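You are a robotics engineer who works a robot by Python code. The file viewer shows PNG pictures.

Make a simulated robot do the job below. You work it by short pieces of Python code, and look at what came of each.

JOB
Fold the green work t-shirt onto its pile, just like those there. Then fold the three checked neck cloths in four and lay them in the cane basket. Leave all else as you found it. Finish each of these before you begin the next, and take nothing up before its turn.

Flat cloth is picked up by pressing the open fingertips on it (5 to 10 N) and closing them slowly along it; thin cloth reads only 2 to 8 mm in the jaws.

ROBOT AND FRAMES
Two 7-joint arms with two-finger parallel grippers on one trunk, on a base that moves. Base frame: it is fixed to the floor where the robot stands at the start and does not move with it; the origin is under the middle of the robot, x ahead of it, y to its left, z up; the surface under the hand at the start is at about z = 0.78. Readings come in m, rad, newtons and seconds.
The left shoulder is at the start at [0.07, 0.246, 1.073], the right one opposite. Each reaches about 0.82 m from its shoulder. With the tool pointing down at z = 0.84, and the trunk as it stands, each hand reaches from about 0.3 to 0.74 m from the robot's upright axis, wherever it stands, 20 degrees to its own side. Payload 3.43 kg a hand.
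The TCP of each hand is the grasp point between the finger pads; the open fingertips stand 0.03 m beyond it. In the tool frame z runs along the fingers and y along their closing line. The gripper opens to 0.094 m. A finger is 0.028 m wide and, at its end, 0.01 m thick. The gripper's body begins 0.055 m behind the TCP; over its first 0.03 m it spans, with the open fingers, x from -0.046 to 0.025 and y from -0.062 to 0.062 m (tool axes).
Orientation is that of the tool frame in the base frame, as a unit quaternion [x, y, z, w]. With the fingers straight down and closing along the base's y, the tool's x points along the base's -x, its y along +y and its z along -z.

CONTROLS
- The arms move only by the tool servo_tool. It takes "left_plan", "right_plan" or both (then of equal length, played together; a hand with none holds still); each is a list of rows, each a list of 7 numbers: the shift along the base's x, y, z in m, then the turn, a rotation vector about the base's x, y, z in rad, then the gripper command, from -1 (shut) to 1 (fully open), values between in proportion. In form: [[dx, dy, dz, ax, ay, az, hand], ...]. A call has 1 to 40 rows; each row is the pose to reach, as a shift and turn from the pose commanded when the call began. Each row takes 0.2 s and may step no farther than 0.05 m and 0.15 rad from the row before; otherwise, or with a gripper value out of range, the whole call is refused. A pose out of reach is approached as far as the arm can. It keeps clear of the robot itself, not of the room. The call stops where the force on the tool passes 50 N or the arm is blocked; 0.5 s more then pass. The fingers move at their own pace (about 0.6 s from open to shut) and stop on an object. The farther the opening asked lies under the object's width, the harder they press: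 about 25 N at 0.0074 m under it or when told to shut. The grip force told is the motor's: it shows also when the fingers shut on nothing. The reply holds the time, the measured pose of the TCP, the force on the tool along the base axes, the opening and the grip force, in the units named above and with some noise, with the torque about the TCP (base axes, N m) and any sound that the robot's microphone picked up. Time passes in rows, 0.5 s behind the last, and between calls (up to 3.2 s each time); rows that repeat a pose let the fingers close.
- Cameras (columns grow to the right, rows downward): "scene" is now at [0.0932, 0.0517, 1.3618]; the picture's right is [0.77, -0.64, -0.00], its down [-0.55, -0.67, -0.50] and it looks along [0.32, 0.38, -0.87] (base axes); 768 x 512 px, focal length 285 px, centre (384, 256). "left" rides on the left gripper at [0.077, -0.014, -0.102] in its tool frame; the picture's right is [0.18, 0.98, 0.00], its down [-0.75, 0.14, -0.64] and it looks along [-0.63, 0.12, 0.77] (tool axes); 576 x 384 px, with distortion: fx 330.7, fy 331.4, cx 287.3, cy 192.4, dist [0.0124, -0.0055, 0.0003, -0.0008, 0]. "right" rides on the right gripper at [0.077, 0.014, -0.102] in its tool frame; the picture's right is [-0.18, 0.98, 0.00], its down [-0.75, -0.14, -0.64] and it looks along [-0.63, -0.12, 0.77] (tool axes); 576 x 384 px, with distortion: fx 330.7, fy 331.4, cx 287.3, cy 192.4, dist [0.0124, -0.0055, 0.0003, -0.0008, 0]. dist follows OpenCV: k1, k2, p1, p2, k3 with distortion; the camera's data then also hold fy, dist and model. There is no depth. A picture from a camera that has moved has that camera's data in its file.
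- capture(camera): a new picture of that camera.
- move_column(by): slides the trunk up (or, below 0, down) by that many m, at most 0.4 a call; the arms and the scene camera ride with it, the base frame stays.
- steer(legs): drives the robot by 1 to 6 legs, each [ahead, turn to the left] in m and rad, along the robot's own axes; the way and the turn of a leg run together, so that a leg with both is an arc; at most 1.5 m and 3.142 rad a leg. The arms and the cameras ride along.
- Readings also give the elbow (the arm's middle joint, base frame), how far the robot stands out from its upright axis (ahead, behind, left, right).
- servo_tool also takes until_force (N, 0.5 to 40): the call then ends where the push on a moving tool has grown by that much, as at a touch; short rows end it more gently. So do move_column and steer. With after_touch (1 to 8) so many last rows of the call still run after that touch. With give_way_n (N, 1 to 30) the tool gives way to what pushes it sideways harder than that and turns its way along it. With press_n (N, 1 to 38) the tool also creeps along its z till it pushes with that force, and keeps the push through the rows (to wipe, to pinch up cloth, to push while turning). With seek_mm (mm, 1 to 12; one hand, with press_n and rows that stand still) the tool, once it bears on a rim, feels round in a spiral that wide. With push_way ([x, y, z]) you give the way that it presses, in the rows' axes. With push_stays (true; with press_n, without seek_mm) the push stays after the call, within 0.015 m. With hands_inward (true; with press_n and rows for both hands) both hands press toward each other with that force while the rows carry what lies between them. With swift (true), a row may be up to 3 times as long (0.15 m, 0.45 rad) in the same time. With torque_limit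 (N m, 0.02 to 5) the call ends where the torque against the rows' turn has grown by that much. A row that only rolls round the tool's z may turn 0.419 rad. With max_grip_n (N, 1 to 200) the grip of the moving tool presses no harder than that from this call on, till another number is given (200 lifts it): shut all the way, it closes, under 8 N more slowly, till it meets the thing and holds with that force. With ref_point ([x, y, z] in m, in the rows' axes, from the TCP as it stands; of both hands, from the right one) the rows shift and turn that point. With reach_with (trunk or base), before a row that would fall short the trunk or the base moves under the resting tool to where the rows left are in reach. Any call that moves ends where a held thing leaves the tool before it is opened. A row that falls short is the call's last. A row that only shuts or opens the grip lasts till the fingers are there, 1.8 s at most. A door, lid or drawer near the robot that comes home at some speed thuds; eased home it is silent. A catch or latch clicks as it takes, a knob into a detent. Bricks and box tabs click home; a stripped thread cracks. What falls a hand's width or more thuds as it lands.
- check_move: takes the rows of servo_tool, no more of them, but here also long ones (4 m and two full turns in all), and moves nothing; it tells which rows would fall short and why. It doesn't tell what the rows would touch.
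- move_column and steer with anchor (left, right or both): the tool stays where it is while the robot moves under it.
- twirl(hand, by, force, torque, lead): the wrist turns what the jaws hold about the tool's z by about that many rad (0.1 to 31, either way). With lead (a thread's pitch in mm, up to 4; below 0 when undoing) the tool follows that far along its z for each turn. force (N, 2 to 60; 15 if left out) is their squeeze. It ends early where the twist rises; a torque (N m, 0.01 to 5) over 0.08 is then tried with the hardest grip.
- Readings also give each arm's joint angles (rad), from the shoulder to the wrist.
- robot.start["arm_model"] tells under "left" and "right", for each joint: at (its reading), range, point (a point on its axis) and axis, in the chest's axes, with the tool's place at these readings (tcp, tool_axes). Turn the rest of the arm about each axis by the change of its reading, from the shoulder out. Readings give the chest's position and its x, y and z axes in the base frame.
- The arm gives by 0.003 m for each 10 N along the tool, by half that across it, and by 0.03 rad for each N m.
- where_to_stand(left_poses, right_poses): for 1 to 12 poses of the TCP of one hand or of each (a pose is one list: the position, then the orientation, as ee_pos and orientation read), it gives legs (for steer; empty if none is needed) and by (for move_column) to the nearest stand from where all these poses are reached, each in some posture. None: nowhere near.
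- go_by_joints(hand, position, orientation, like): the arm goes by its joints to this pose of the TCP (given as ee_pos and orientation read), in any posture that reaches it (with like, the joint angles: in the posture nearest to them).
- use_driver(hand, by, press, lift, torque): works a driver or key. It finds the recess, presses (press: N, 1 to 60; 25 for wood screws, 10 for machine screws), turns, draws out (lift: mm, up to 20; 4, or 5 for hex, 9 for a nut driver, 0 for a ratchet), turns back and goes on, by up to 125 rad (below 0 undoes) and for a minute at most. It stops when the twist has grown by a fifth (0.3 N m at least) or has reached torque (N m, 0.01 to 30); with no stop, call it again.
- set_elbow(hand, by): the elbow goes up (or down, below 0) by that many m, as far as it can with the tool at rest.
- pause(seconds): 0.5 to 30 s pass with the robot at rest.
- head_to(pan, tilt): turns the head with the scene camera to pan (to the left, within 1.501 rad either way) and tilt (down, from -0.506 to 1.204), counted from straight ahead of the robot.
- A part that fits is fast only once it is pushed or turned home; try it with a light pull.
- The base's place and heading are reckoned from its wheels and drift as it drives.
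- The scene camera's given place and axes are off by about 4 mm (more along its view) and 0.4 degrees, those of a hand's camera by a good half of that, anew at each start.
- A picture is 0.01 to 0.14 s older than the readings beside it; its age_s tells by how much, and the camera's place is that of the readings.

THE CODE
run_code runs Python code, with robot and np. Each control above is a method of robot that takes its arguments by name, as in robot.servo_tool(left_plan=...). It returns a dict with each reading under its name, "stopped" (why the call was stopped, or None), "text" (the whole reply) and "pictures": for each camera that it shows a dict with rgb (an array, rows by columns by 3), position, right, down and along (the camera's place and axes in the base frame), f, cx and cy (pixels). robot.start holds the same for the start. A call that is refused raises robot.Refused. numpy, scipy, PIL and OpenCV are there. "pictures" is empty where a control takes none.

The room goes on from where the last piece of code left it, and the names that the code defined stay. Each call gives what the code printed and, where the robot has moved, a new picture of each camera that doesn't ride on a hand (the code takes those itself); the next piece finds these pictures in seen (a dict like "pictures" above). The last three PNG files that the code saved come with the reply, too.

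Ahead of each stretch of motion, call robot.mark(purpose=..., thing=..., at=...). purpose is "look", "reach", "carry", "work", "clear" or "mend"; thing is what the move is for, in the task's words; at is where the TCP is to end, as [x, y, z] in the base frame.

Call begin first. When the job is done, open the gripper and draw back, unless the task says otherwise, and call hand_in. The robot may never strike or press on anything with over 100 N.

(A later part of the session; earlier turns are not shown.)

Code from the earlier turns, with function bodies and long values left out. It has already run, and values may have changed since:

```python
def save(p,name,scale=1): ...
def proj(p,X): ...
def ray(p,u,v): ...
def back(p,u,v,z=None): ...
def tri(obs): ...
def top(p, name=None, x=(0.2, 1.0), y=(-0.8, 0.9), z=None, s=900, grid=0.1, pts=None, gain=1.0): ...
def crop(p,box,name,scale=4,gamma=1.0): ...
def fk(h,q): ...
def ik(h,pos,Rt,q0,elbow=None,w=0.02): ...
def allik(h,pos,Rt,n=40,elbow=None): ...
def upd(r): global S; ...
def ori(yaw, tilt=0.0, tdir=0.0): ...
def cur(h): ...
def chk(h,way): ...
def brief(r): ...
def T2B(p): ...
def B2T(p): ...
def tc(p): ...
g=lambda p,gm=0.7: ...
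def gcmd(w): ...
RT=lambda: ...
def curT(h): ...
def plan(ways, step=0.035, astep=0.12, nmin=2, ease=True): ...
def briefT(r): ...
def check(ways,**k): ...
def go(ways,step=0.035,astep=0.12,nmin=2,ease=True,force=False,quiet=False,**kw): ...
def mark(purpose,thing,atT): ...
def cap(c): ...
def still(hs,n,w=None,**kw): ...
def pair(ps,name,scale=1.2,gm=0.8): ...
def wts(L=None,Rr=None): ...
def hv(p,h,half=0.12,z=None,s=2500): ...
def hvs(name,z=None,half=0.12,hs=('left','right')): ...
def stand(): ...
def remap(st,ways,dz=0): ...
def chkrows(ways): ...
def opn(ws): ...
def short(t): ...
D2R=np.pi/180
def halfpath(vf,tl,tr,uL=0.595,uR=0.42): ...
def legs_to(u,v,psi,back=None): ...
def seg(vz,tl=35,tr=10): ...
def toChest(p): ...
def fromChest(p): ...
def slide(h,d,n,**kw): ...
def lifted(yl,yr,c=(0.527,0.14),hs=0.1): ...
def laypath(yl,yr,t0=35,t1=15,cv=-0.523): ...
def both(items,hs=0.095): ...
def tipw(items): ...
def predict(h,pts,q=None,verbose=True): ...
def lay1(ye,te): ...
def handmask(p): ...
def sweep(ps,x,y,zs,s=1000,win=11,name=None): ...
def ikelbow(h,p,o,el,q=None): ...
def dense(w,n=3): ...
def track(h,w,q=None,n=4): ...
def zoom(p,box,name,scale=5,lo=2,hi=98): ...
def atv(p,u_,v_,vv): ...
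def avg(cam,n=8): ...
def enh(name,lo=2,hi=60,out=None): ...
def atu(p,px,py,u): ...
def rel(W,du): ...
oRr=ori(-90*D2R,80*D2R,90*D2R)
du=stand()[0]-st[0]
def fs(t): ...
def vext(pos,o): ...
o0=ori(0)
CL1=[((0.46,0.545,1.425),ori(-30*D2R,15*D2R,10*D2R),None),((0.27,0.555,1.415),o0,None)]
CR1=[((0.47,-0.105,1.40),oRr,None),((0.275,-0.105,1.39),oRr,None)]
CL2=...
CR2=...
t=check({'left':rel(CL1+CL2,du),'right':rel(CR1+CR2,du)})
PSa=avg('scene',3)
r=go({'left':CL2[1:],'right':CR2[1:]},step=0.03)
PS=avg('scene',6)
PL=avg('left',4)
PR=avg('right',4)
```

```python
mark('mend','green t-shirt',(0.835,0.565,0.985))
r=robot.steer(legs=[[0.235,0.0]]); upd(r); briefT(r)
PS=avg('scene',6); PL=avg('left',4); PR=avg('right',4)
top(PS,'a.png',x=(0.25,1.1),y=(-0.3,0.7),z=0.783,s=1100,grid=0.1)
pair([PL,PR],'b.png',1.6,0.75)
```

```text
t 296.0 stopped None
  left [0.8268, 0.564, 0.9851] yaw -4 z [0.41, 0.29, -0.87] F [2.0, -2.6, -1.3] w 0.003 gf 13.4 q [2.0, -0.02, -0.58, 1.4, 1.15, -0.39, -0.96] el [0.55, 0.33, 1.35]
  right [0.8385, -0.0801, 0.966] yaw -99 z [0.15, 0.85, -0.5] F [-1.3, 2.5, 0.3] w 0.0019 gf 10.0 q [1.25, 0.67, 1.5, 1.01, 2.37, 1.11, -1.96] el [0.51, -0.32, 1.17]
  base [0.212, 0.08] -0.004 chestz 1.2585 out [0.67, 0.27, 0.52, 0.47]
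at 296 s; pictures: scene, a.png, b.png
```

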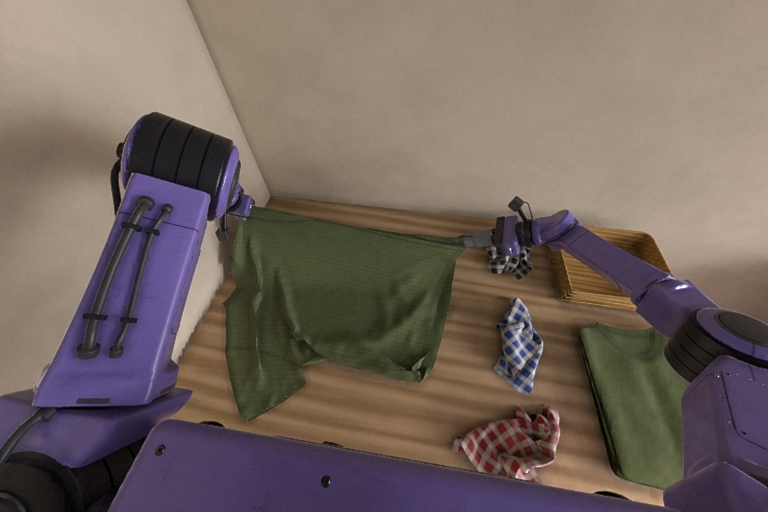

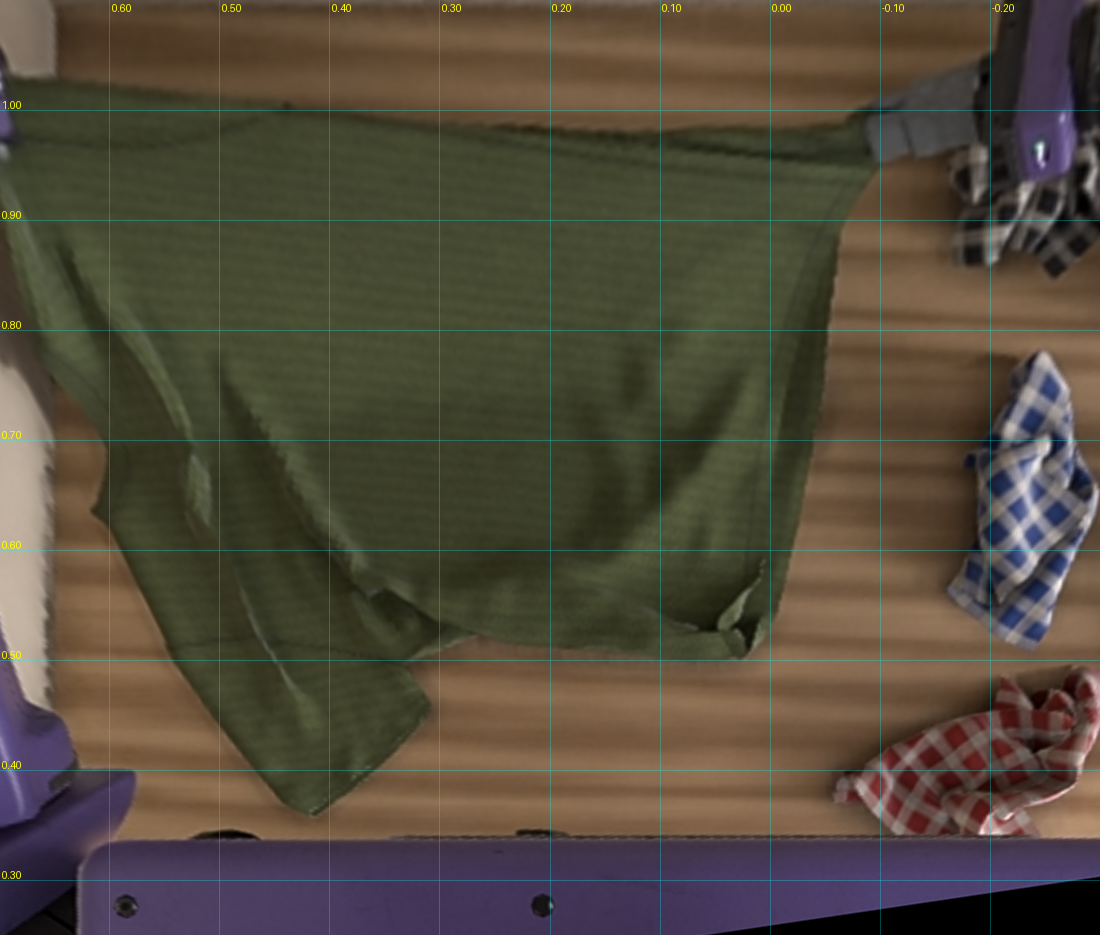

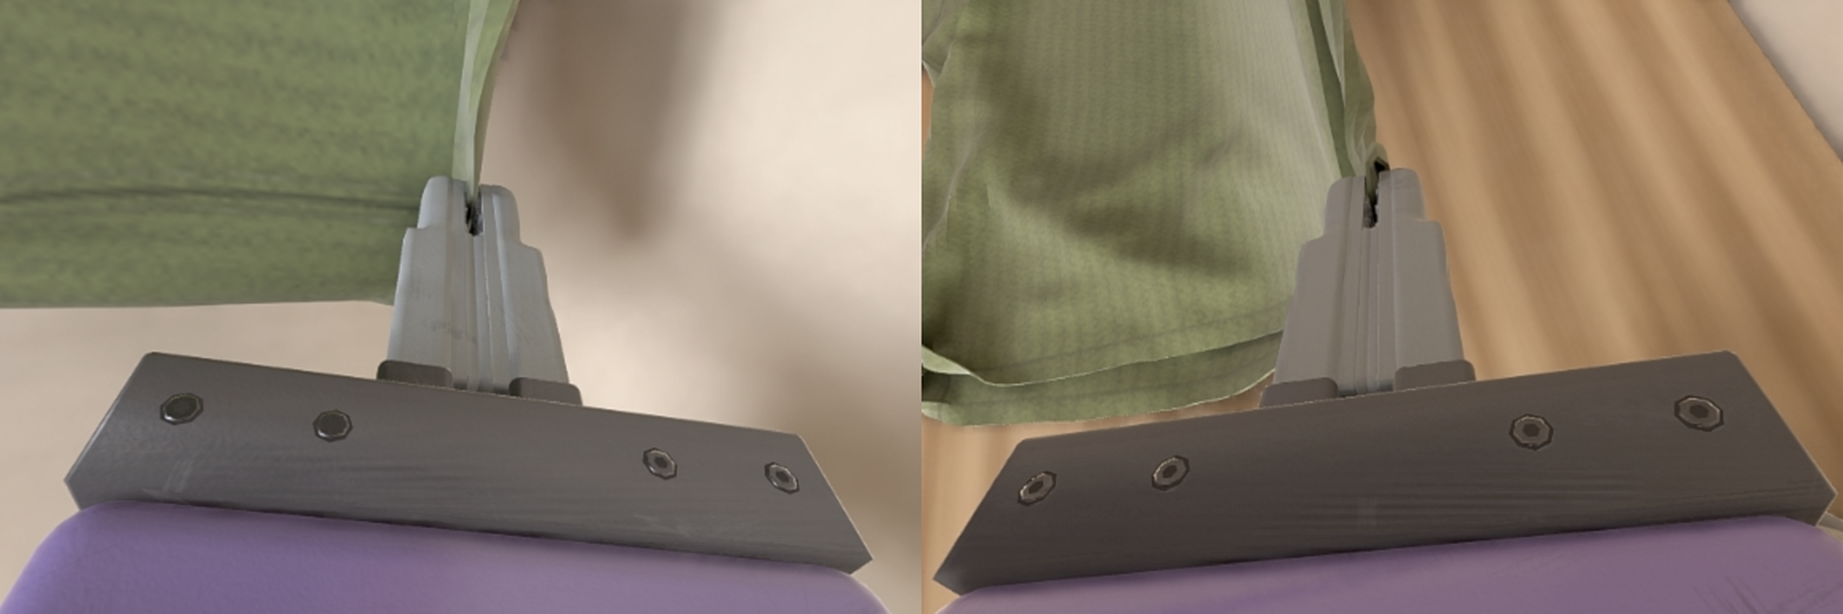

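```python
def tw(items,d=0.025):
    return [(tuple(np.array(p)-d*o.as_matrix()[:,2]),o,w) for p,o,w in items]
def tip(h,d=0.025):
    p,o=curT(h); return p+d*o.as_matrix()[:,2]
print(tip('left'),tip('right'))
FL=tw([((0.885,0.573,0.905),ori(0,42*D2R,28*D2R),None),((0.905,0.573,0.865),ori(0,45*D2R,25*D2R),None)])
FR=tw([((0.91,-0.057,0.91),ori(-100*D2R,58*D2R,68*D2R),None),((0.95,-0.055,0.875),ori(-95*D2R,55*D2R,58*D2R),None)])
FL2=tw([((0.875,0.573,0.868),ori(0,42*D2R,28*D2R),None),((0.835,0.573,0.848),ori(0,38*D2R,30*D2R),None),((0.80,0.573,0.808),ori(0,32*D2R,35*D2R),None)])
FR2=tw([((0.895,-0.056,0.89),ori(-80*D2R,52*D2R,62*D2R),None),((0.835,-0.057,0.868),ori(-60*D2R,46*D2R,70*D2R),None),((0.79,-0.057,0.808),ori(-45*D2R,40*D2R,75*D2R),None)])
track('left',[curT('left')]+[(np.array(a),b) for a,b,c in FL+FL2])
track('right',[curT('right')]+[(np.array(a),b) for a,b,c in FR+FR2])
print(check({'left':FL+FL2,'right':FR+FR2}))
print([vext(p,o) for p,o,w in FL+FL2])
```

```text
[0.837 0.571 0.963] [ 0.842 -0.059  0.954]
[0.87 0.57 0.92] [ 1.9   0.38 -0.07  1.24  0.81  0.17 -1.33] 0.0 el [0.55 0.43 1.32]
[0.89 0.57 0.88] [ 1.7   0.47  0.12  1.05  0.64  0.22 -1.31] 0.0 el [0.55 0.45 1.26]
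[0.86 0.57 0.89] [ 1.8   0.46  0.04  1.2   0.67  0.25 -1.33] 0.0 el [0.54 0.45 1.29]
[0.82 0.57 0.87] [ 1.84  0.49  0.03  1.32  0.64  0.27 -1.33] 0.0 el [0.54 0.46 1.3 ]
[0.79 0.57 0.83] [ 1.77  0.41 -0.07  1.3   0.79  0.18 -1.32] 0.0 el [0.55 0.44 1.28]
[ 0.9  -0.08  0.92] [ 1.18  0.44  1.55  0.65  2.39  1.01 -2.11] 0.0 el [ 0.53 -0.26  1.15]
[ 0.94 -0.07  0.89] [ 1.14  0.16  1.6   0.19  2.37  0.99 -2.36] 0.004 el [ 0.55 -0.18  1.14]
[ 0.89 -0.07  0.91] [ 1.19  0.56  1.5   0.93  2.27  0.74 -2.22] 0.0 el [ 0.52 -0.3   1.16]
[ 0.83 -0.07  0.89] [ 1.22  0.67  1.41  1.15  2.15  0.75 -2.37] 0.0 el [ 0.51 -0.32  1.17]
[ 0.79 -0.07  0.83] [ 1.16  0.66  1.35  1.18  2.06  0.72 -2.54] 0.0 el [ 0.5  -0.32  1.15]
14 rows: right hand would fall short: row 5, 6 (row 5: the arm is stretched; short by 0.019 m and 0.07 rad; another posture of the arm reaches the last pose; with reach_with the robot looks for a place from which the rows are in reach)
[np.float64(0.612), np.float64(0.614), np.float64(0.612), np.float64(0.613), np.float64(0.613)]
at 297 s; pictures: scene
```

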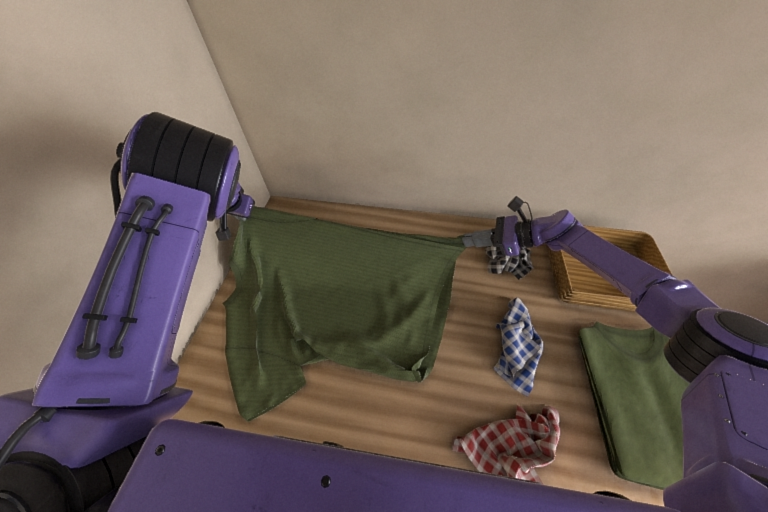

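```python
FR=tw([((0.905,-0.057,0.912),ori(-100*D2R,58*D2R,62*D2R),None),((0.945,-0.055,0.878),ori(-95*D2R,57*D2R,45*D2R),None)])
FR2=tw([((0.895,-0.056,0.89),ori(-80*D2R,52*D2R,52*D2R),None),((0.835,-0.057,0.868),ori(-60*D2R,46*D2R,62*D2R),None),((0.79,-0.057,0.808),ori(-45*D2R,40*D2R,70*D2R),None)])
print(check({'left':FL+FL2,'right':FR+FR2}))
mark('work','green t-shirt',FR[-1][0])
r=go({'left':FL,'right':FR},step=0.025)
PS=avg('scene',6); PL=avg('left',4); PR=avg('right',4)
top(PS,'a.png',x=(0.25,1.1),y=(-0.3,0.7),z=0.783,s=1100,grid=0.1)
pair([PL,PR],'b.png',1.6,0.75)
```

```text
15 rows: every row is in reach
t 299.2 stopped None
  left [0.8893, 0.5654, 0.8824] yaw -8 z [0.64, 0.3, -0.71] F [1.6, -4.7, -1.3] w 0.003 gf 13.7 q [1.68, 0.47, 0.14, 1.01, 0.72, 0.22, -1.41] el [0.54, 0.45, 1.25]
  right [0.9304, -0.0694, 0.8917] yaw -78 z [0.59, 0.6, -0.54] F [-1.1, 3.3, -0.9] w 0.0022 gf 10.2 q [1.1, 0.43, 1.62, 0.76, 2.33, 0.48, -2.09] el [0.52, -0.26, 1.13]
  base [0.212, 0.08] -0.004 chestz 1.2585 out [0.75, 0.27, 0.52, 0.4]
  > left joints allow a turn about the tool's z of: [5.236, -6.109]
  > right joints allow a turn about the tool's z of: [5.236, -1.047]
at 300 s; pictures: scene, a.png, b.png
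```

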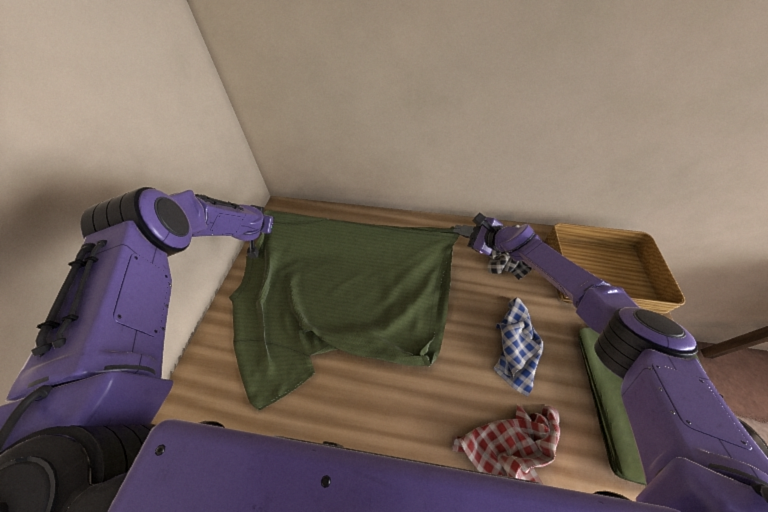

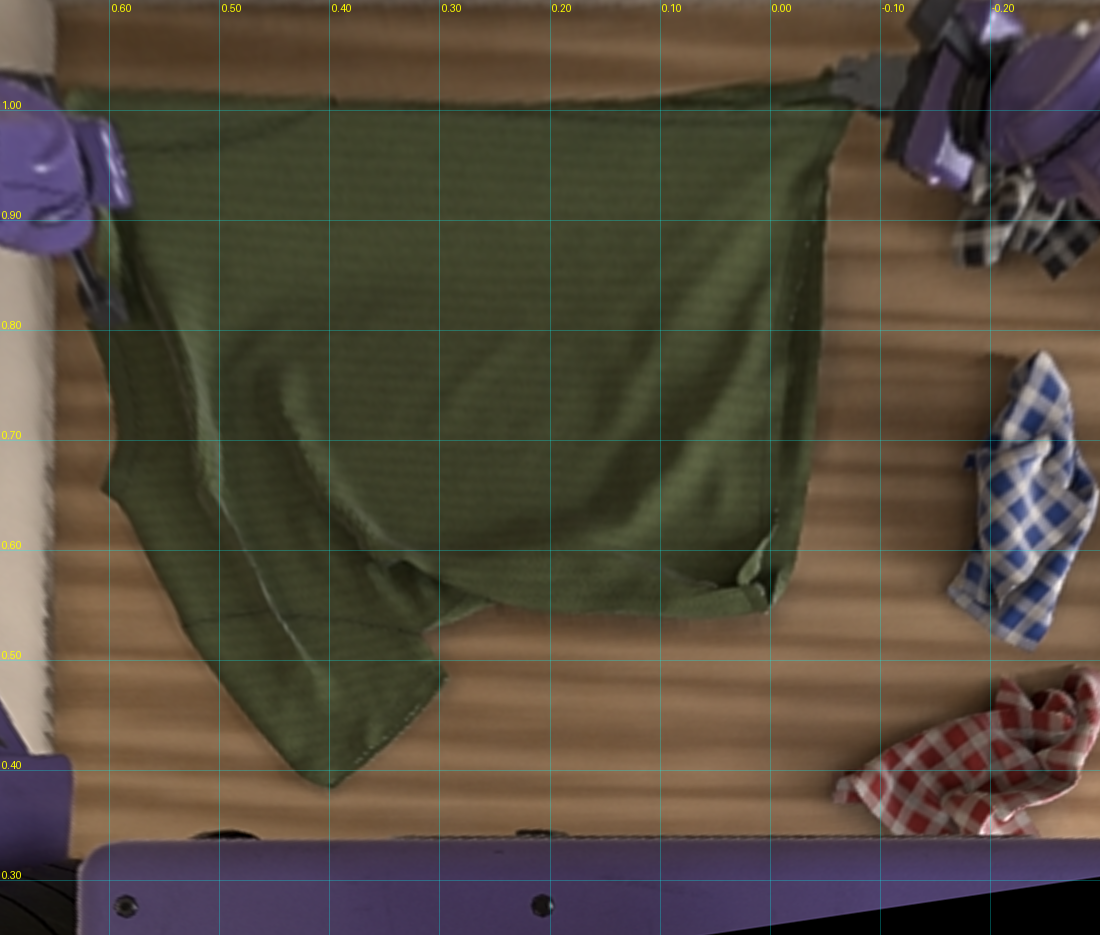

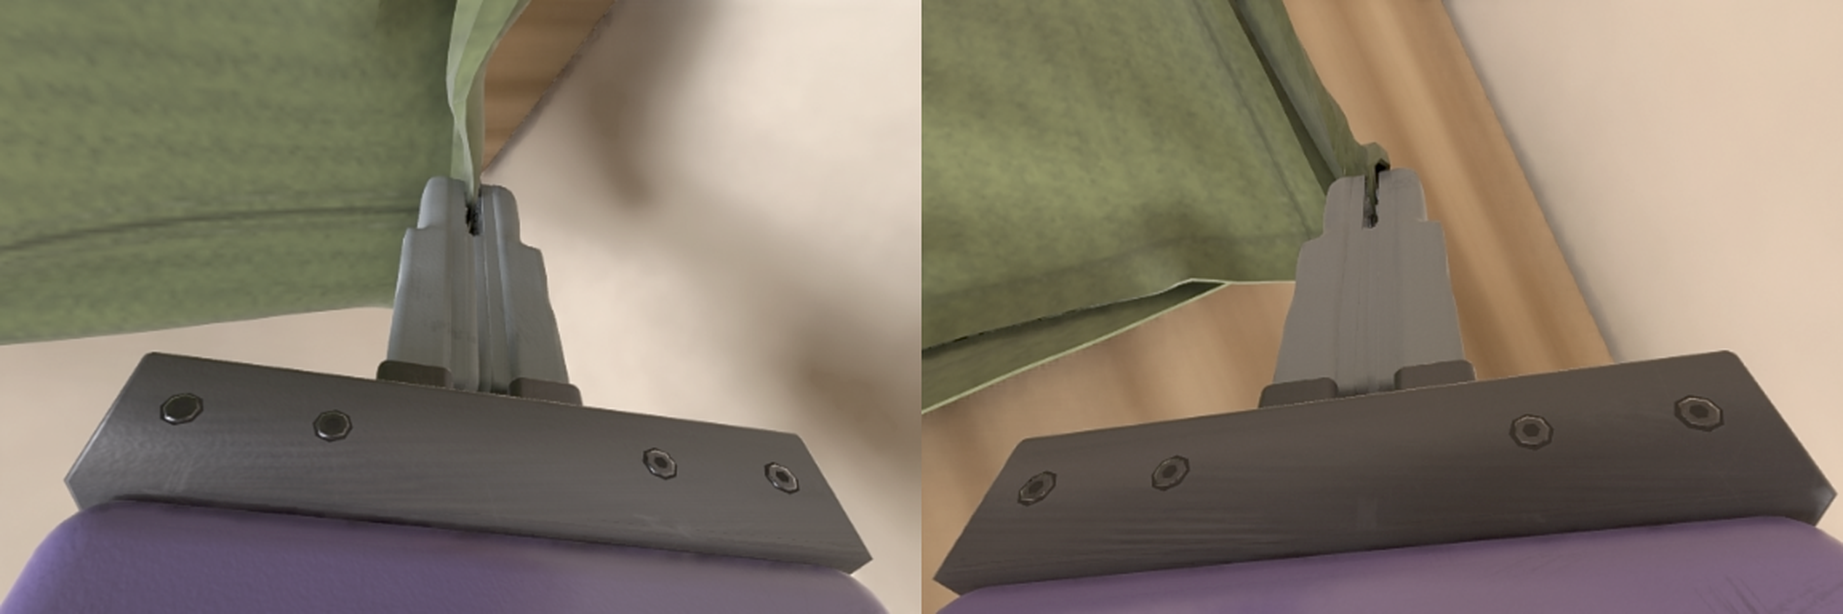

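```python
PS=avg('scene',20)
zoom(PS,(290,290,460,390),'a.png',9,1,45)
zoom(PS,(215,200,470,420),'b.png',5,1,45)
```

```text
at 300 s; pictures: a.png, b.png
```

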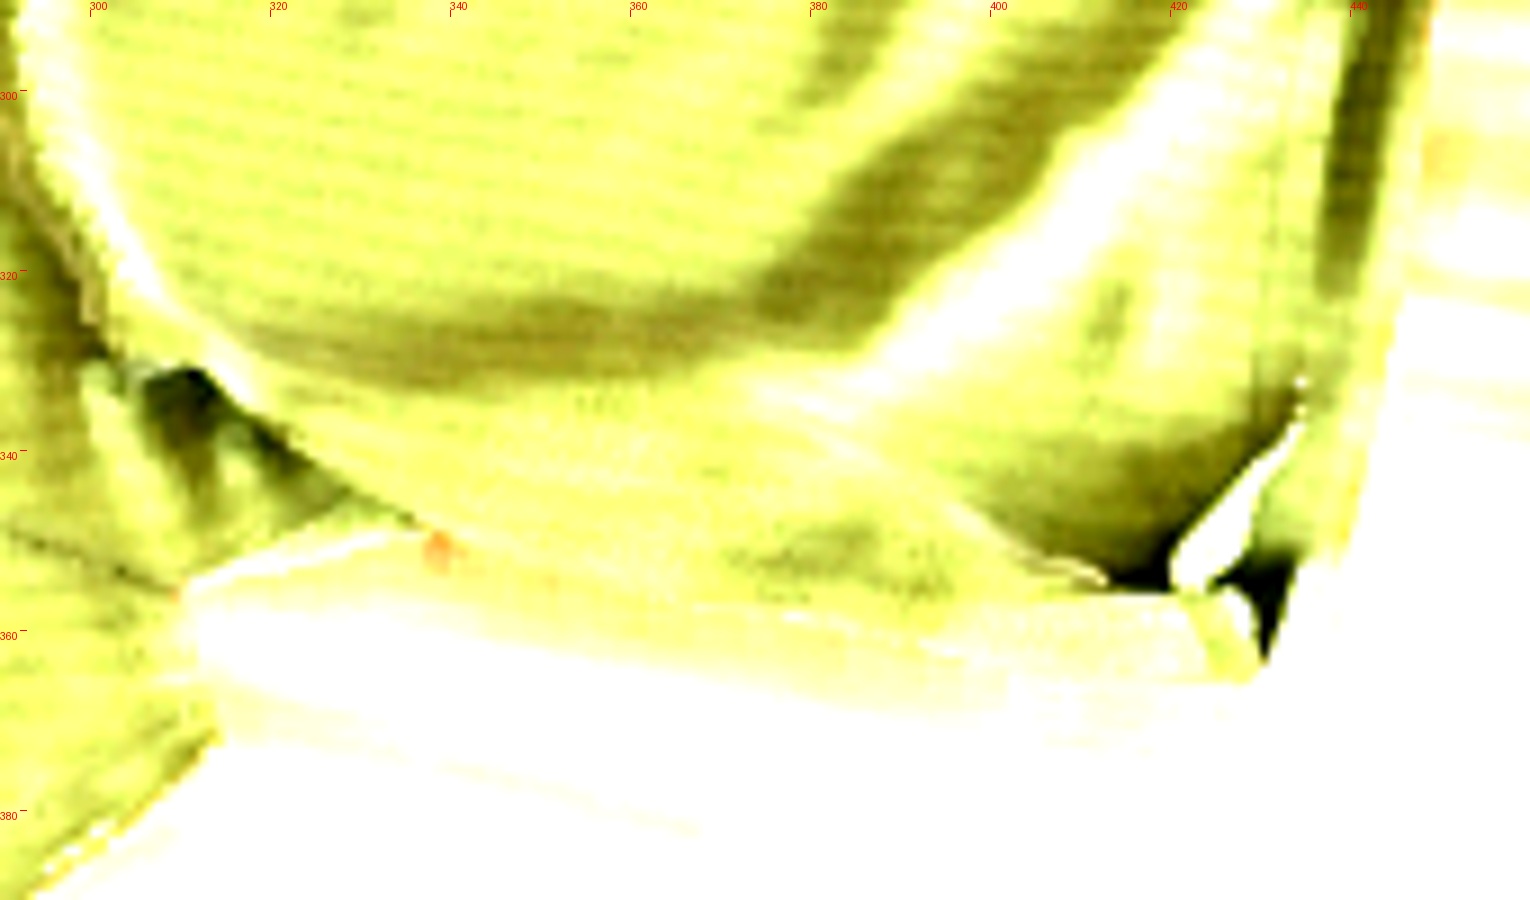

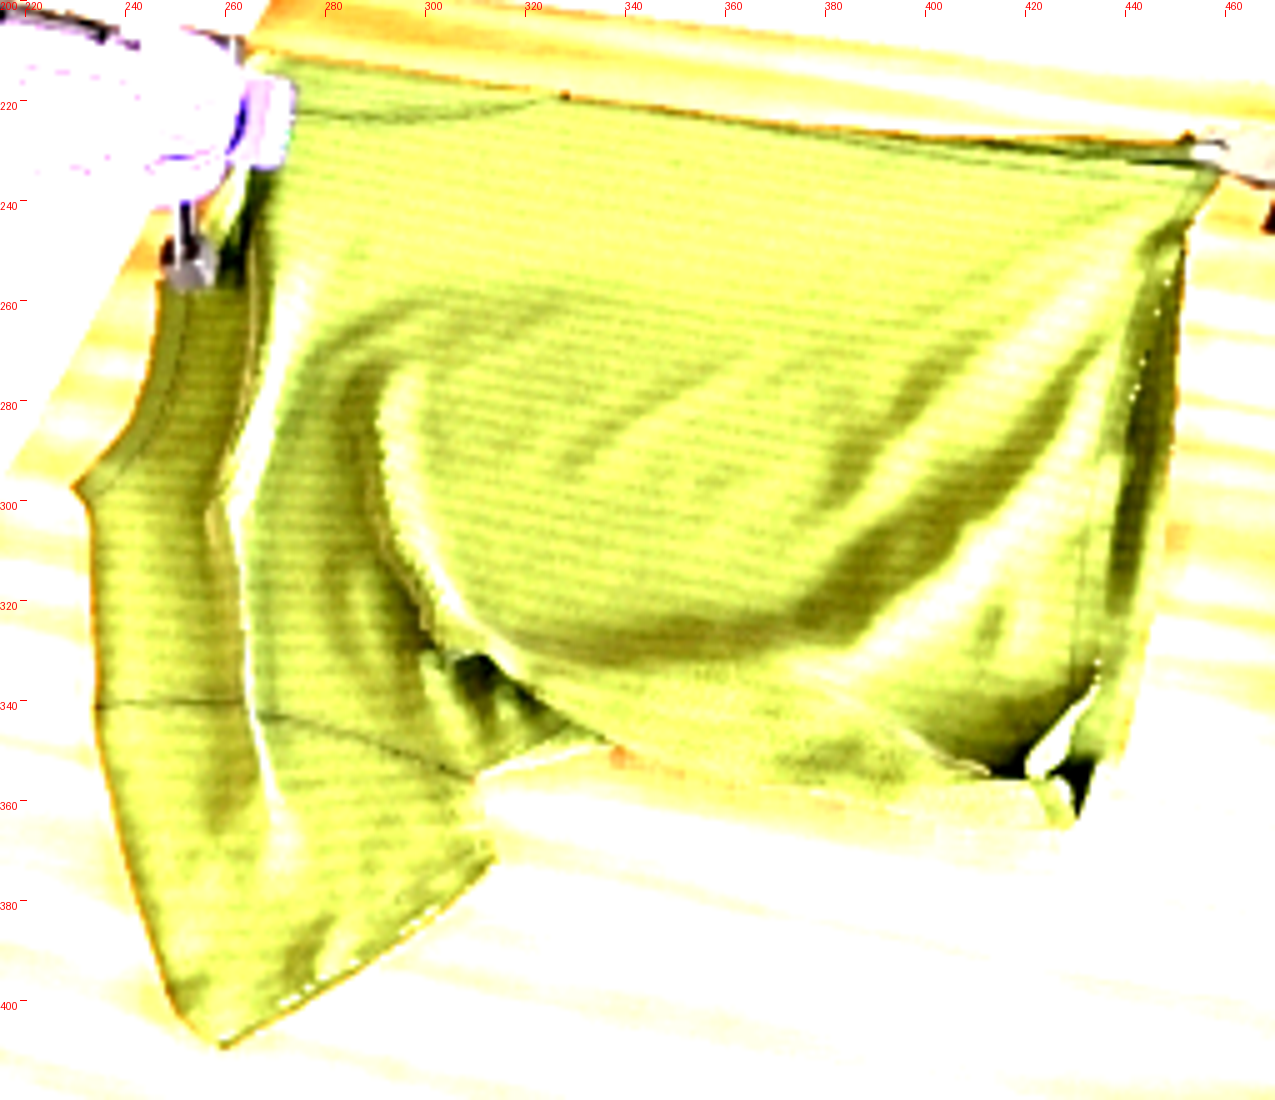

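```python
FL2=tw([((0.88,0.573,0.868),ori(0,42*D2R,28*D2R),None),((0.84,0.573,0.848),ori(0,38*D2R,30*D2R),None),((0.808,0.573,0.808),ori(0,32*D2R,35*D2R),None)])
FR2=tw([((0.89,-0.055,0.887),ori(-80*D2R,52*D2R,52*D2R),None),((0.825,-0.056,0.865),ori(-60*D2R,46*D2R,62*D2R),None),((0.782,-0.056,0.808),ori(-45*D2R,40*D2R,70*D2R),None)])
mark('work','green t-shirt',FR2[-1][0])
r=go({'left':FL2,'right':FR2},step=0.025)
PS=avg('scene',6); PL=avg('left',4); PR=avg('right',4)
top(PS,'a.png',x=(0.25,1.1),y=(-0.3,0.7),z=0.783,s=1100,grid=0.1)
pair([PL,PR],'b.png',1.6,0.75)
```

```text
t 302.4 stopped None
  left [0.7981, 0.565, 0.83] yaw -4 z [0.43, 0.31, -0.85] F [2.5, -3.1, -0.4] w 0.0026 gf 14.2 q [1.74, 0.38, -0.08, 1.24, 1.01, 0.14, -1.48] el [0.55, 0.43, 1.27]
  right [0.7768, -0.071, 0.8271] yaw -40 z [0.22, 0.61, -0.77] F [-0.9, 2.5, -0.2] w 0.0022 gf 10.1 q [1.17, 0.7, 1.32, 1.26, 2.03, 0.6, -2.46] el [0.49, -0.33, 1.15]
  base [0.212, 0.08] -0.004 chestz 1.2585 out [0.62, 0.27, 0.52, 0.48]
  > left joints allow a turn about the tool's z of: [4.538, -5.76]
  > right joints allow a turn about the tool's z of: [5.76, -0.524]
at 303 s; pictures: scene, a.png, b.png
```

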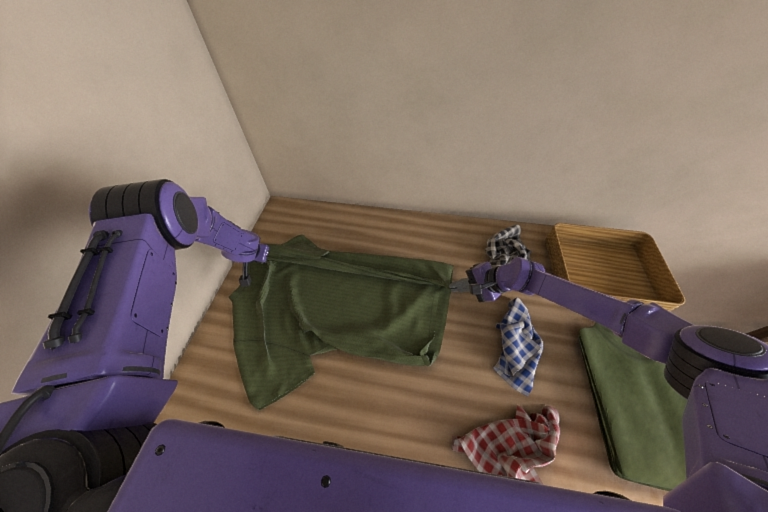

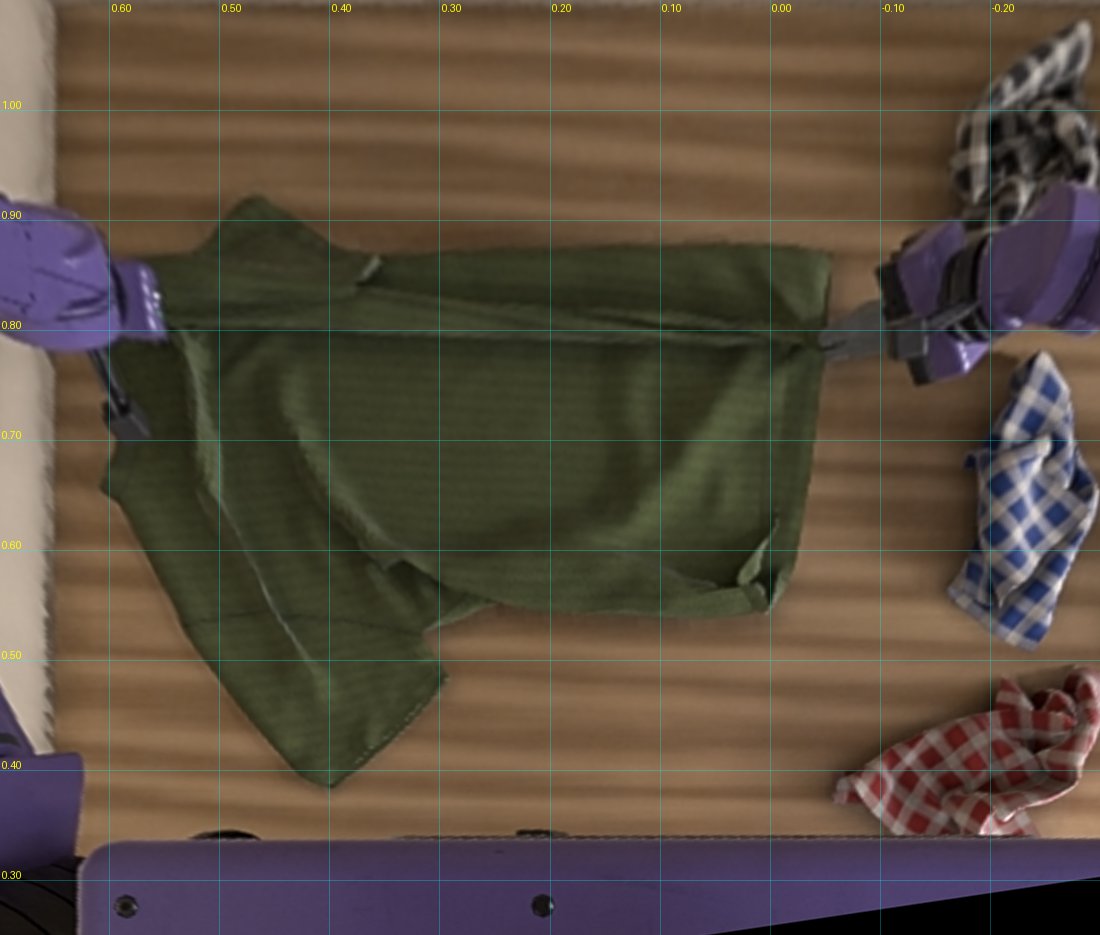

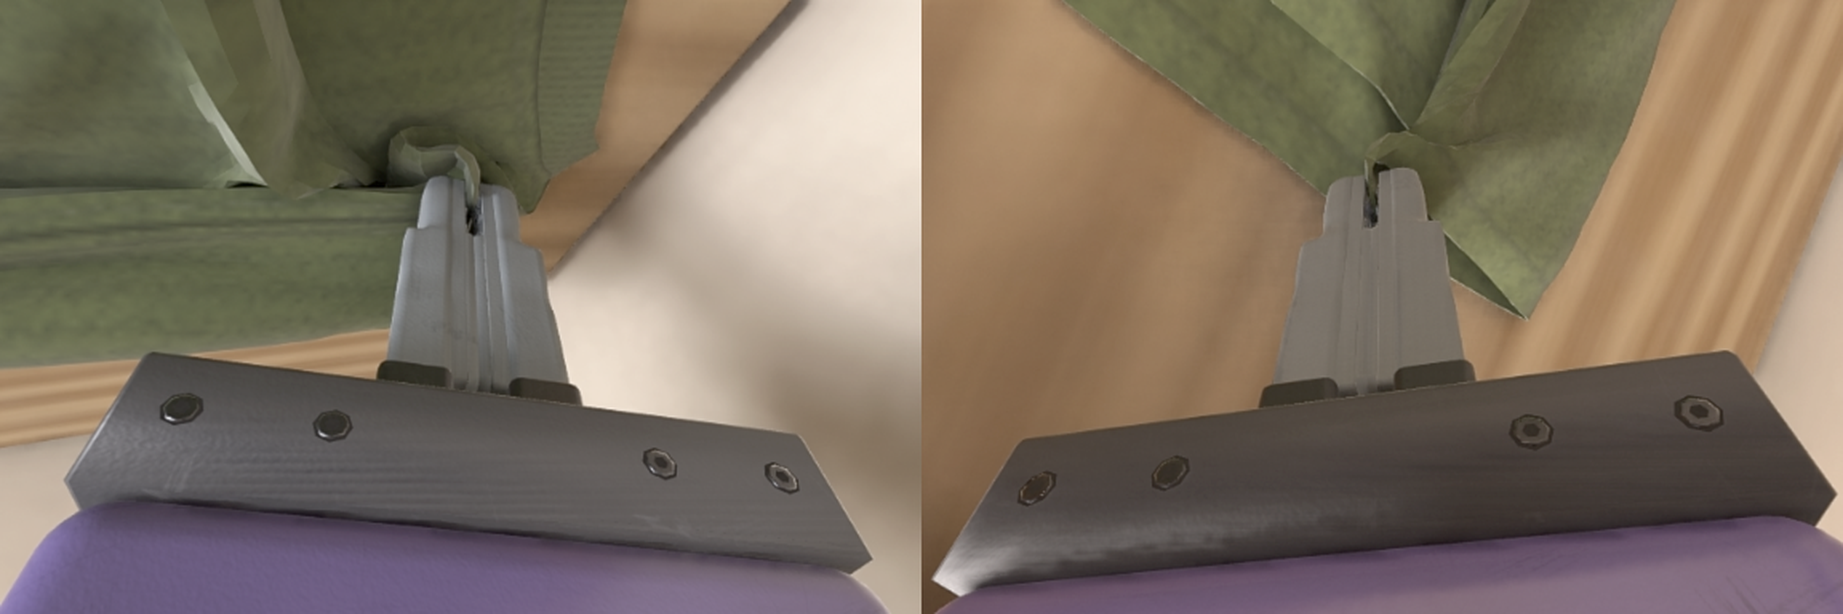

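```python
def backoff(h,d):
    p,o=curT(h); return tuple(p-d*o.as_matrix()[:,2])
mark('clear','green t-shirt',(0.81,0.48,0.93))
r=opn({'left':0.028,'right':0.025})
WL=[(backoff('left',0.05),None,0.03),((0.815,0.475,0.925),ori(90*D2R,10*D2R,90*D2R),0.045)]
WR=[(backoff('right',0.05),None,0.03),((0.70,-0.07,0.95),ori(-90*D2R,10*D2R,90*D2R),0.045)]
track('left',[curT('left')]+[(np.array(a),b if b is not None else curT('left')[1]) for a,b,c in WL])
r=go({'left':WL,'right':WR})
mark('reach','green t-shirt',(0.895,0.47,0.8125))
r=robot.steer(legs=[[0.08,0.0]]); upd(r); briefT(r)
PS=avg('scene',6); PL=avg('left',6); PR=avg('right',4)
top(PS,'a.png',x=(0.4,1.1),y=(-0.2,0.7),z=0.783,s=1300,grid=0.1)
pair([PL,PR],'b.png',1.6,0.75)
```

```text
[0.78 0.55 0.87] [ 1.95  0.46 -0.05  1.51  0.83  0.28 -1.48] 0.0 el [0.53 0.45 1.33]
[0.82 0.48 0.92] [ 1.85  0.51  0.42  1.1   1.91  1.09 -1.61] 0.0 el [0.54 0.46 1.3 ]
t 307.8 stopped None
  left [0.8145, 0.4748, 0.9244] yaw 90 z [0.0, 0.17, -0.99] F [0.4, 0.0, -0.2] w 0.0459 gf 0.1 q [1.87, 0.42, 0.26, 1.07, 2.14, 1.02, -1.68] el [0.54, 0.43, 1.3]
  right [0.7006, -0.07, 0.9493] yaw -90 z [0.01, 0.17, -0.99] F [-0.1, -0.3, 0.4] w 0.0451 gf 0.0 q [1.84, 0.66, 0.88, 1.76, 1.55, 1.04, -0.93] el [0.51, -0.33, 1.3]
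  base [0.212, 0.08] -0.004 chestz 1.2581 out [0.66, 0.27, 0.43, 0.48]
  > left joints allow a turn about the tool's z of: [1.396, -4.887]
  > right joints allow a turn about the tool's z of: [3.84, -1.92]
t 309.8 stopped None
  left [0.8921, 0.4738, 0.9252] yaw 89 z [0.0, 0.17, -0.99] F [1.1, 0.1, 0.3] w 0.0459 gf 0.0 q [1.87, 0.42, 0.26, 1.08, 2.14, 1.02, -1.68] el [0.62, 0.43, 1.3]
  right [0.7775, -0.0708, 0.9499] yaw -90 z [0.01, 0.17, -0.99] F [-0.2, 0.2, -0.3] w 0.0451 gf 0.0 q [1.84, 0.66, 0.88, 1.76, 1.54, 1.04, -0.93] el [0.59, -0.33, 1.3]
  base [0.284, 0.08] -0.001 chestz 1.2581 out [0.66, 0.27, 0.43, 0.48]
at 310 s; pictures: scene, a.png, b.png
```

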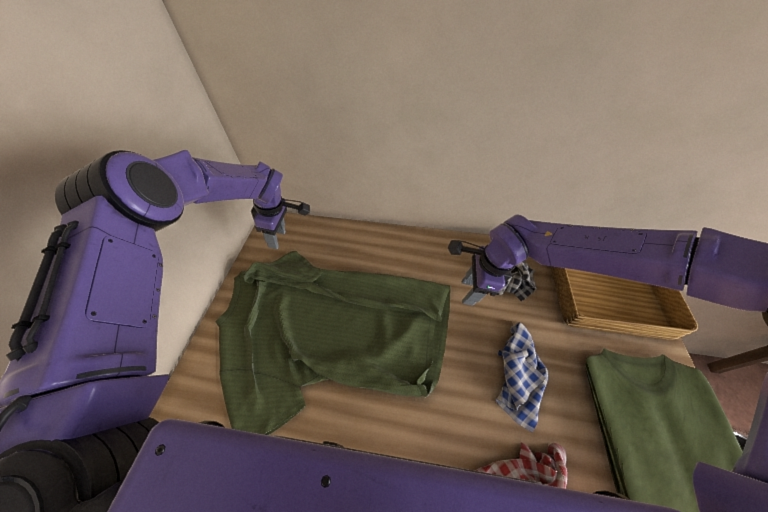

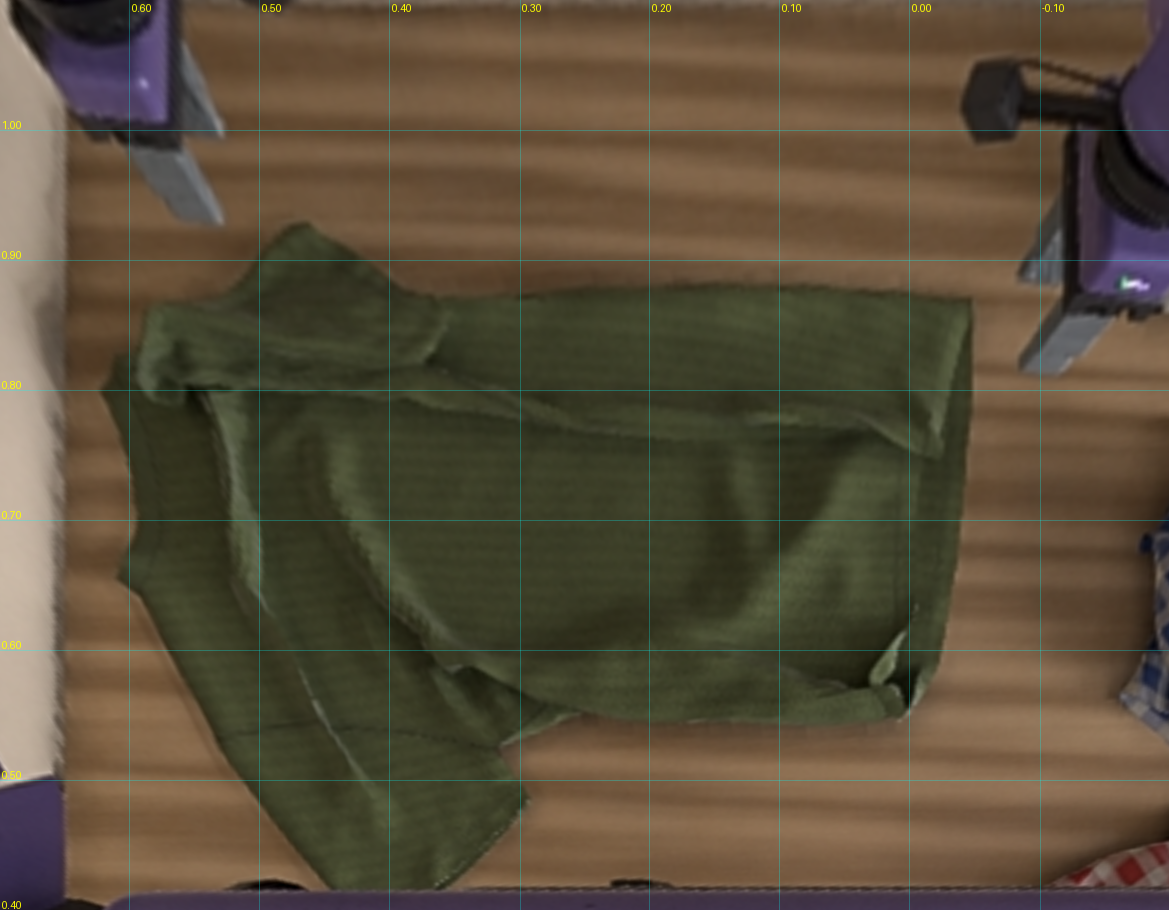

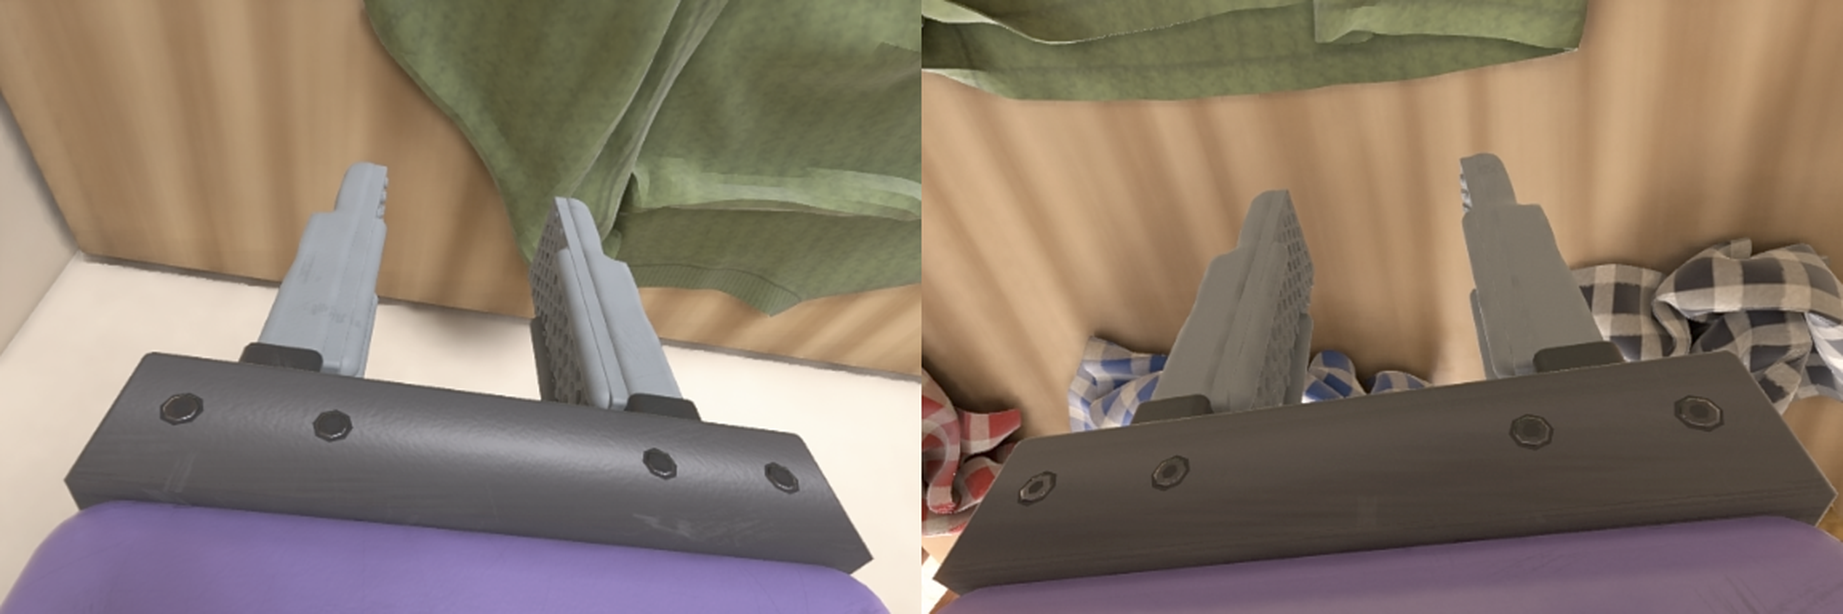

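```python
top(PL,'a.png',x=(0.72,0.98),y=(0.40,0.64),z=0.788,s=3500,grid=0.02)
print(tri([(PL,227,0),(PS,293,250.5)]))
oS=ori(90*D2R,8*D2R,90*D2R)
print(check({'left':tw([((0.902,0.468,0.788),oS,None)],0.03)}))
```

```text
(array([0.938, 0.478, 0.771]), [0.003130405895283152, 0.003130405895283215])
6 rows: every row is in reach
at 310 s; pictures: scene, a.png
```

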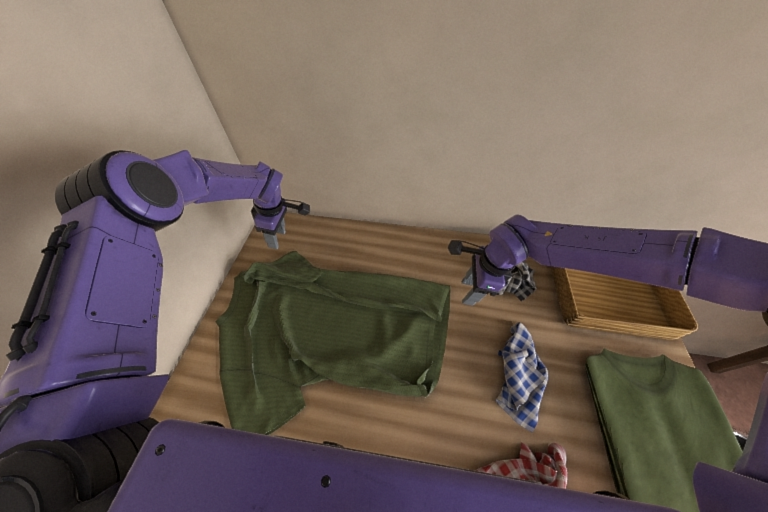

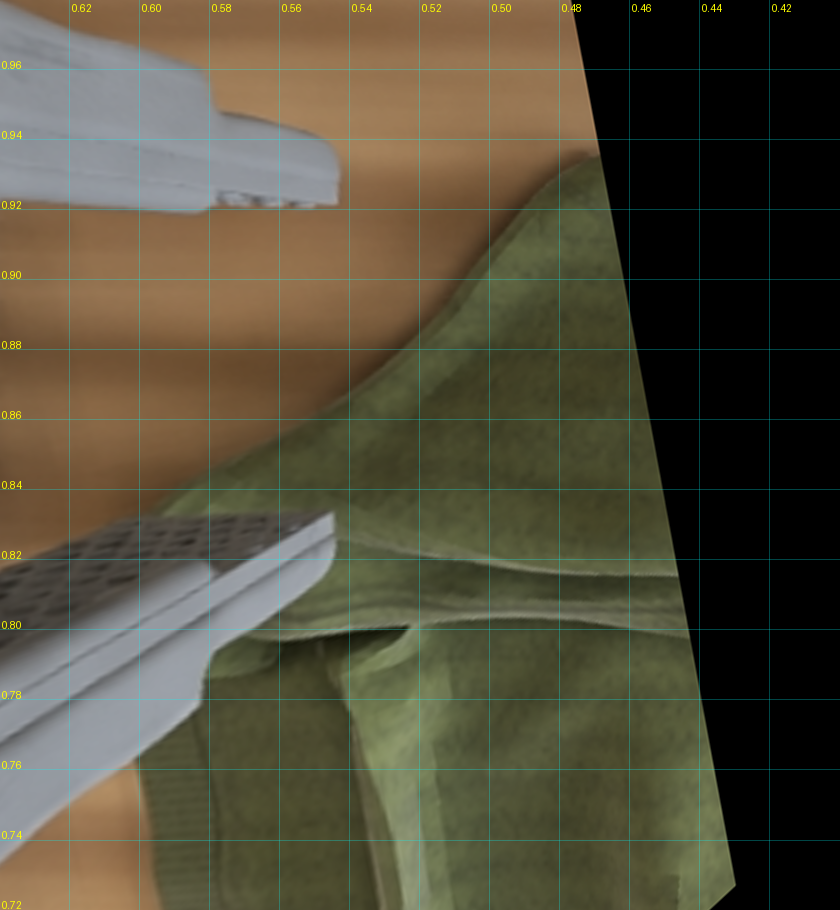

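```python
oS=ori(90*D2R,6*D2R,90*D2R)
mark('reach','green t-shirt',(0.909,0.465,0.8135))
r=go({'left':tw([((0.909,0.468,0.789),oS,0.04)],0.03)},quiet=True)
r=still(['left'],4,press_n=7)
r=still(['left'],5,w=0.0,press_n=7,max_grip_n=10)
PL=avg('left',3)
pair([PL],'b.png',1.6,0.75)
```

```text
t 313.6 stopped None
  left [0.9102, 0.4657, 0.8126] yaw 90 z [0.0, 0.11, -0.99] F [0.4, 0.0, 8.9] w 0.04 gf 0.5 q [1.34, 0.31, 0.47, 0.43, 2.23, 1.12, -1.92] el [0.62, 0.4, 1.16]
  right [0.7778, -0.0717, 0.9497] yaw -90 z [0.01, 0.17, -0.99] F [-0.5, 0.5, 0.8] w 0.0451 gf 0.1 q [1.84, 0.66, 0.88, 1.76, 1.54, 1.04, -0.93] el [0.59, -0.33, 1.3]
  base [0.284, 0.08] -0.001 chestz 1.2582 out [0.68, 0.27, 0.43, 0.49]
  > left joints allow a turn about the tool's z of: [1.047, -5.061]
t 317.4 stopped None
  left [0.9106, 0.4658, 0.8126] yaw 90 z [0.0, 0.1, -0.99] F [0.2, -0.4, 7.0] w 0.0041 gf 10.3 q [1.34, 0.31, 0.48, 0.42, 2.22, 1.13, -1.92] el [0.62, 0.4, 1.16]
  right [0.778, -0.0714, 0.9497] yaw -90 z [0.01, 0.17, -0.99] F [-0.5, 0.8, 0.4] w 0.0451 gf 0.0 q [1.84, 0.66, 0.88, 1.76, 1.54, 1.04, -0.93] el [0.59, -0.33, 1.3]
  base [0.284, 0.08] -0.001 chestz 1.2581 out [0.68, 0.27, 0.43, 0.49]
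  > left joints allow a turn about the tool's z of: [1.047, -5.061]
at 317 s; pictures: scene, b.png
```

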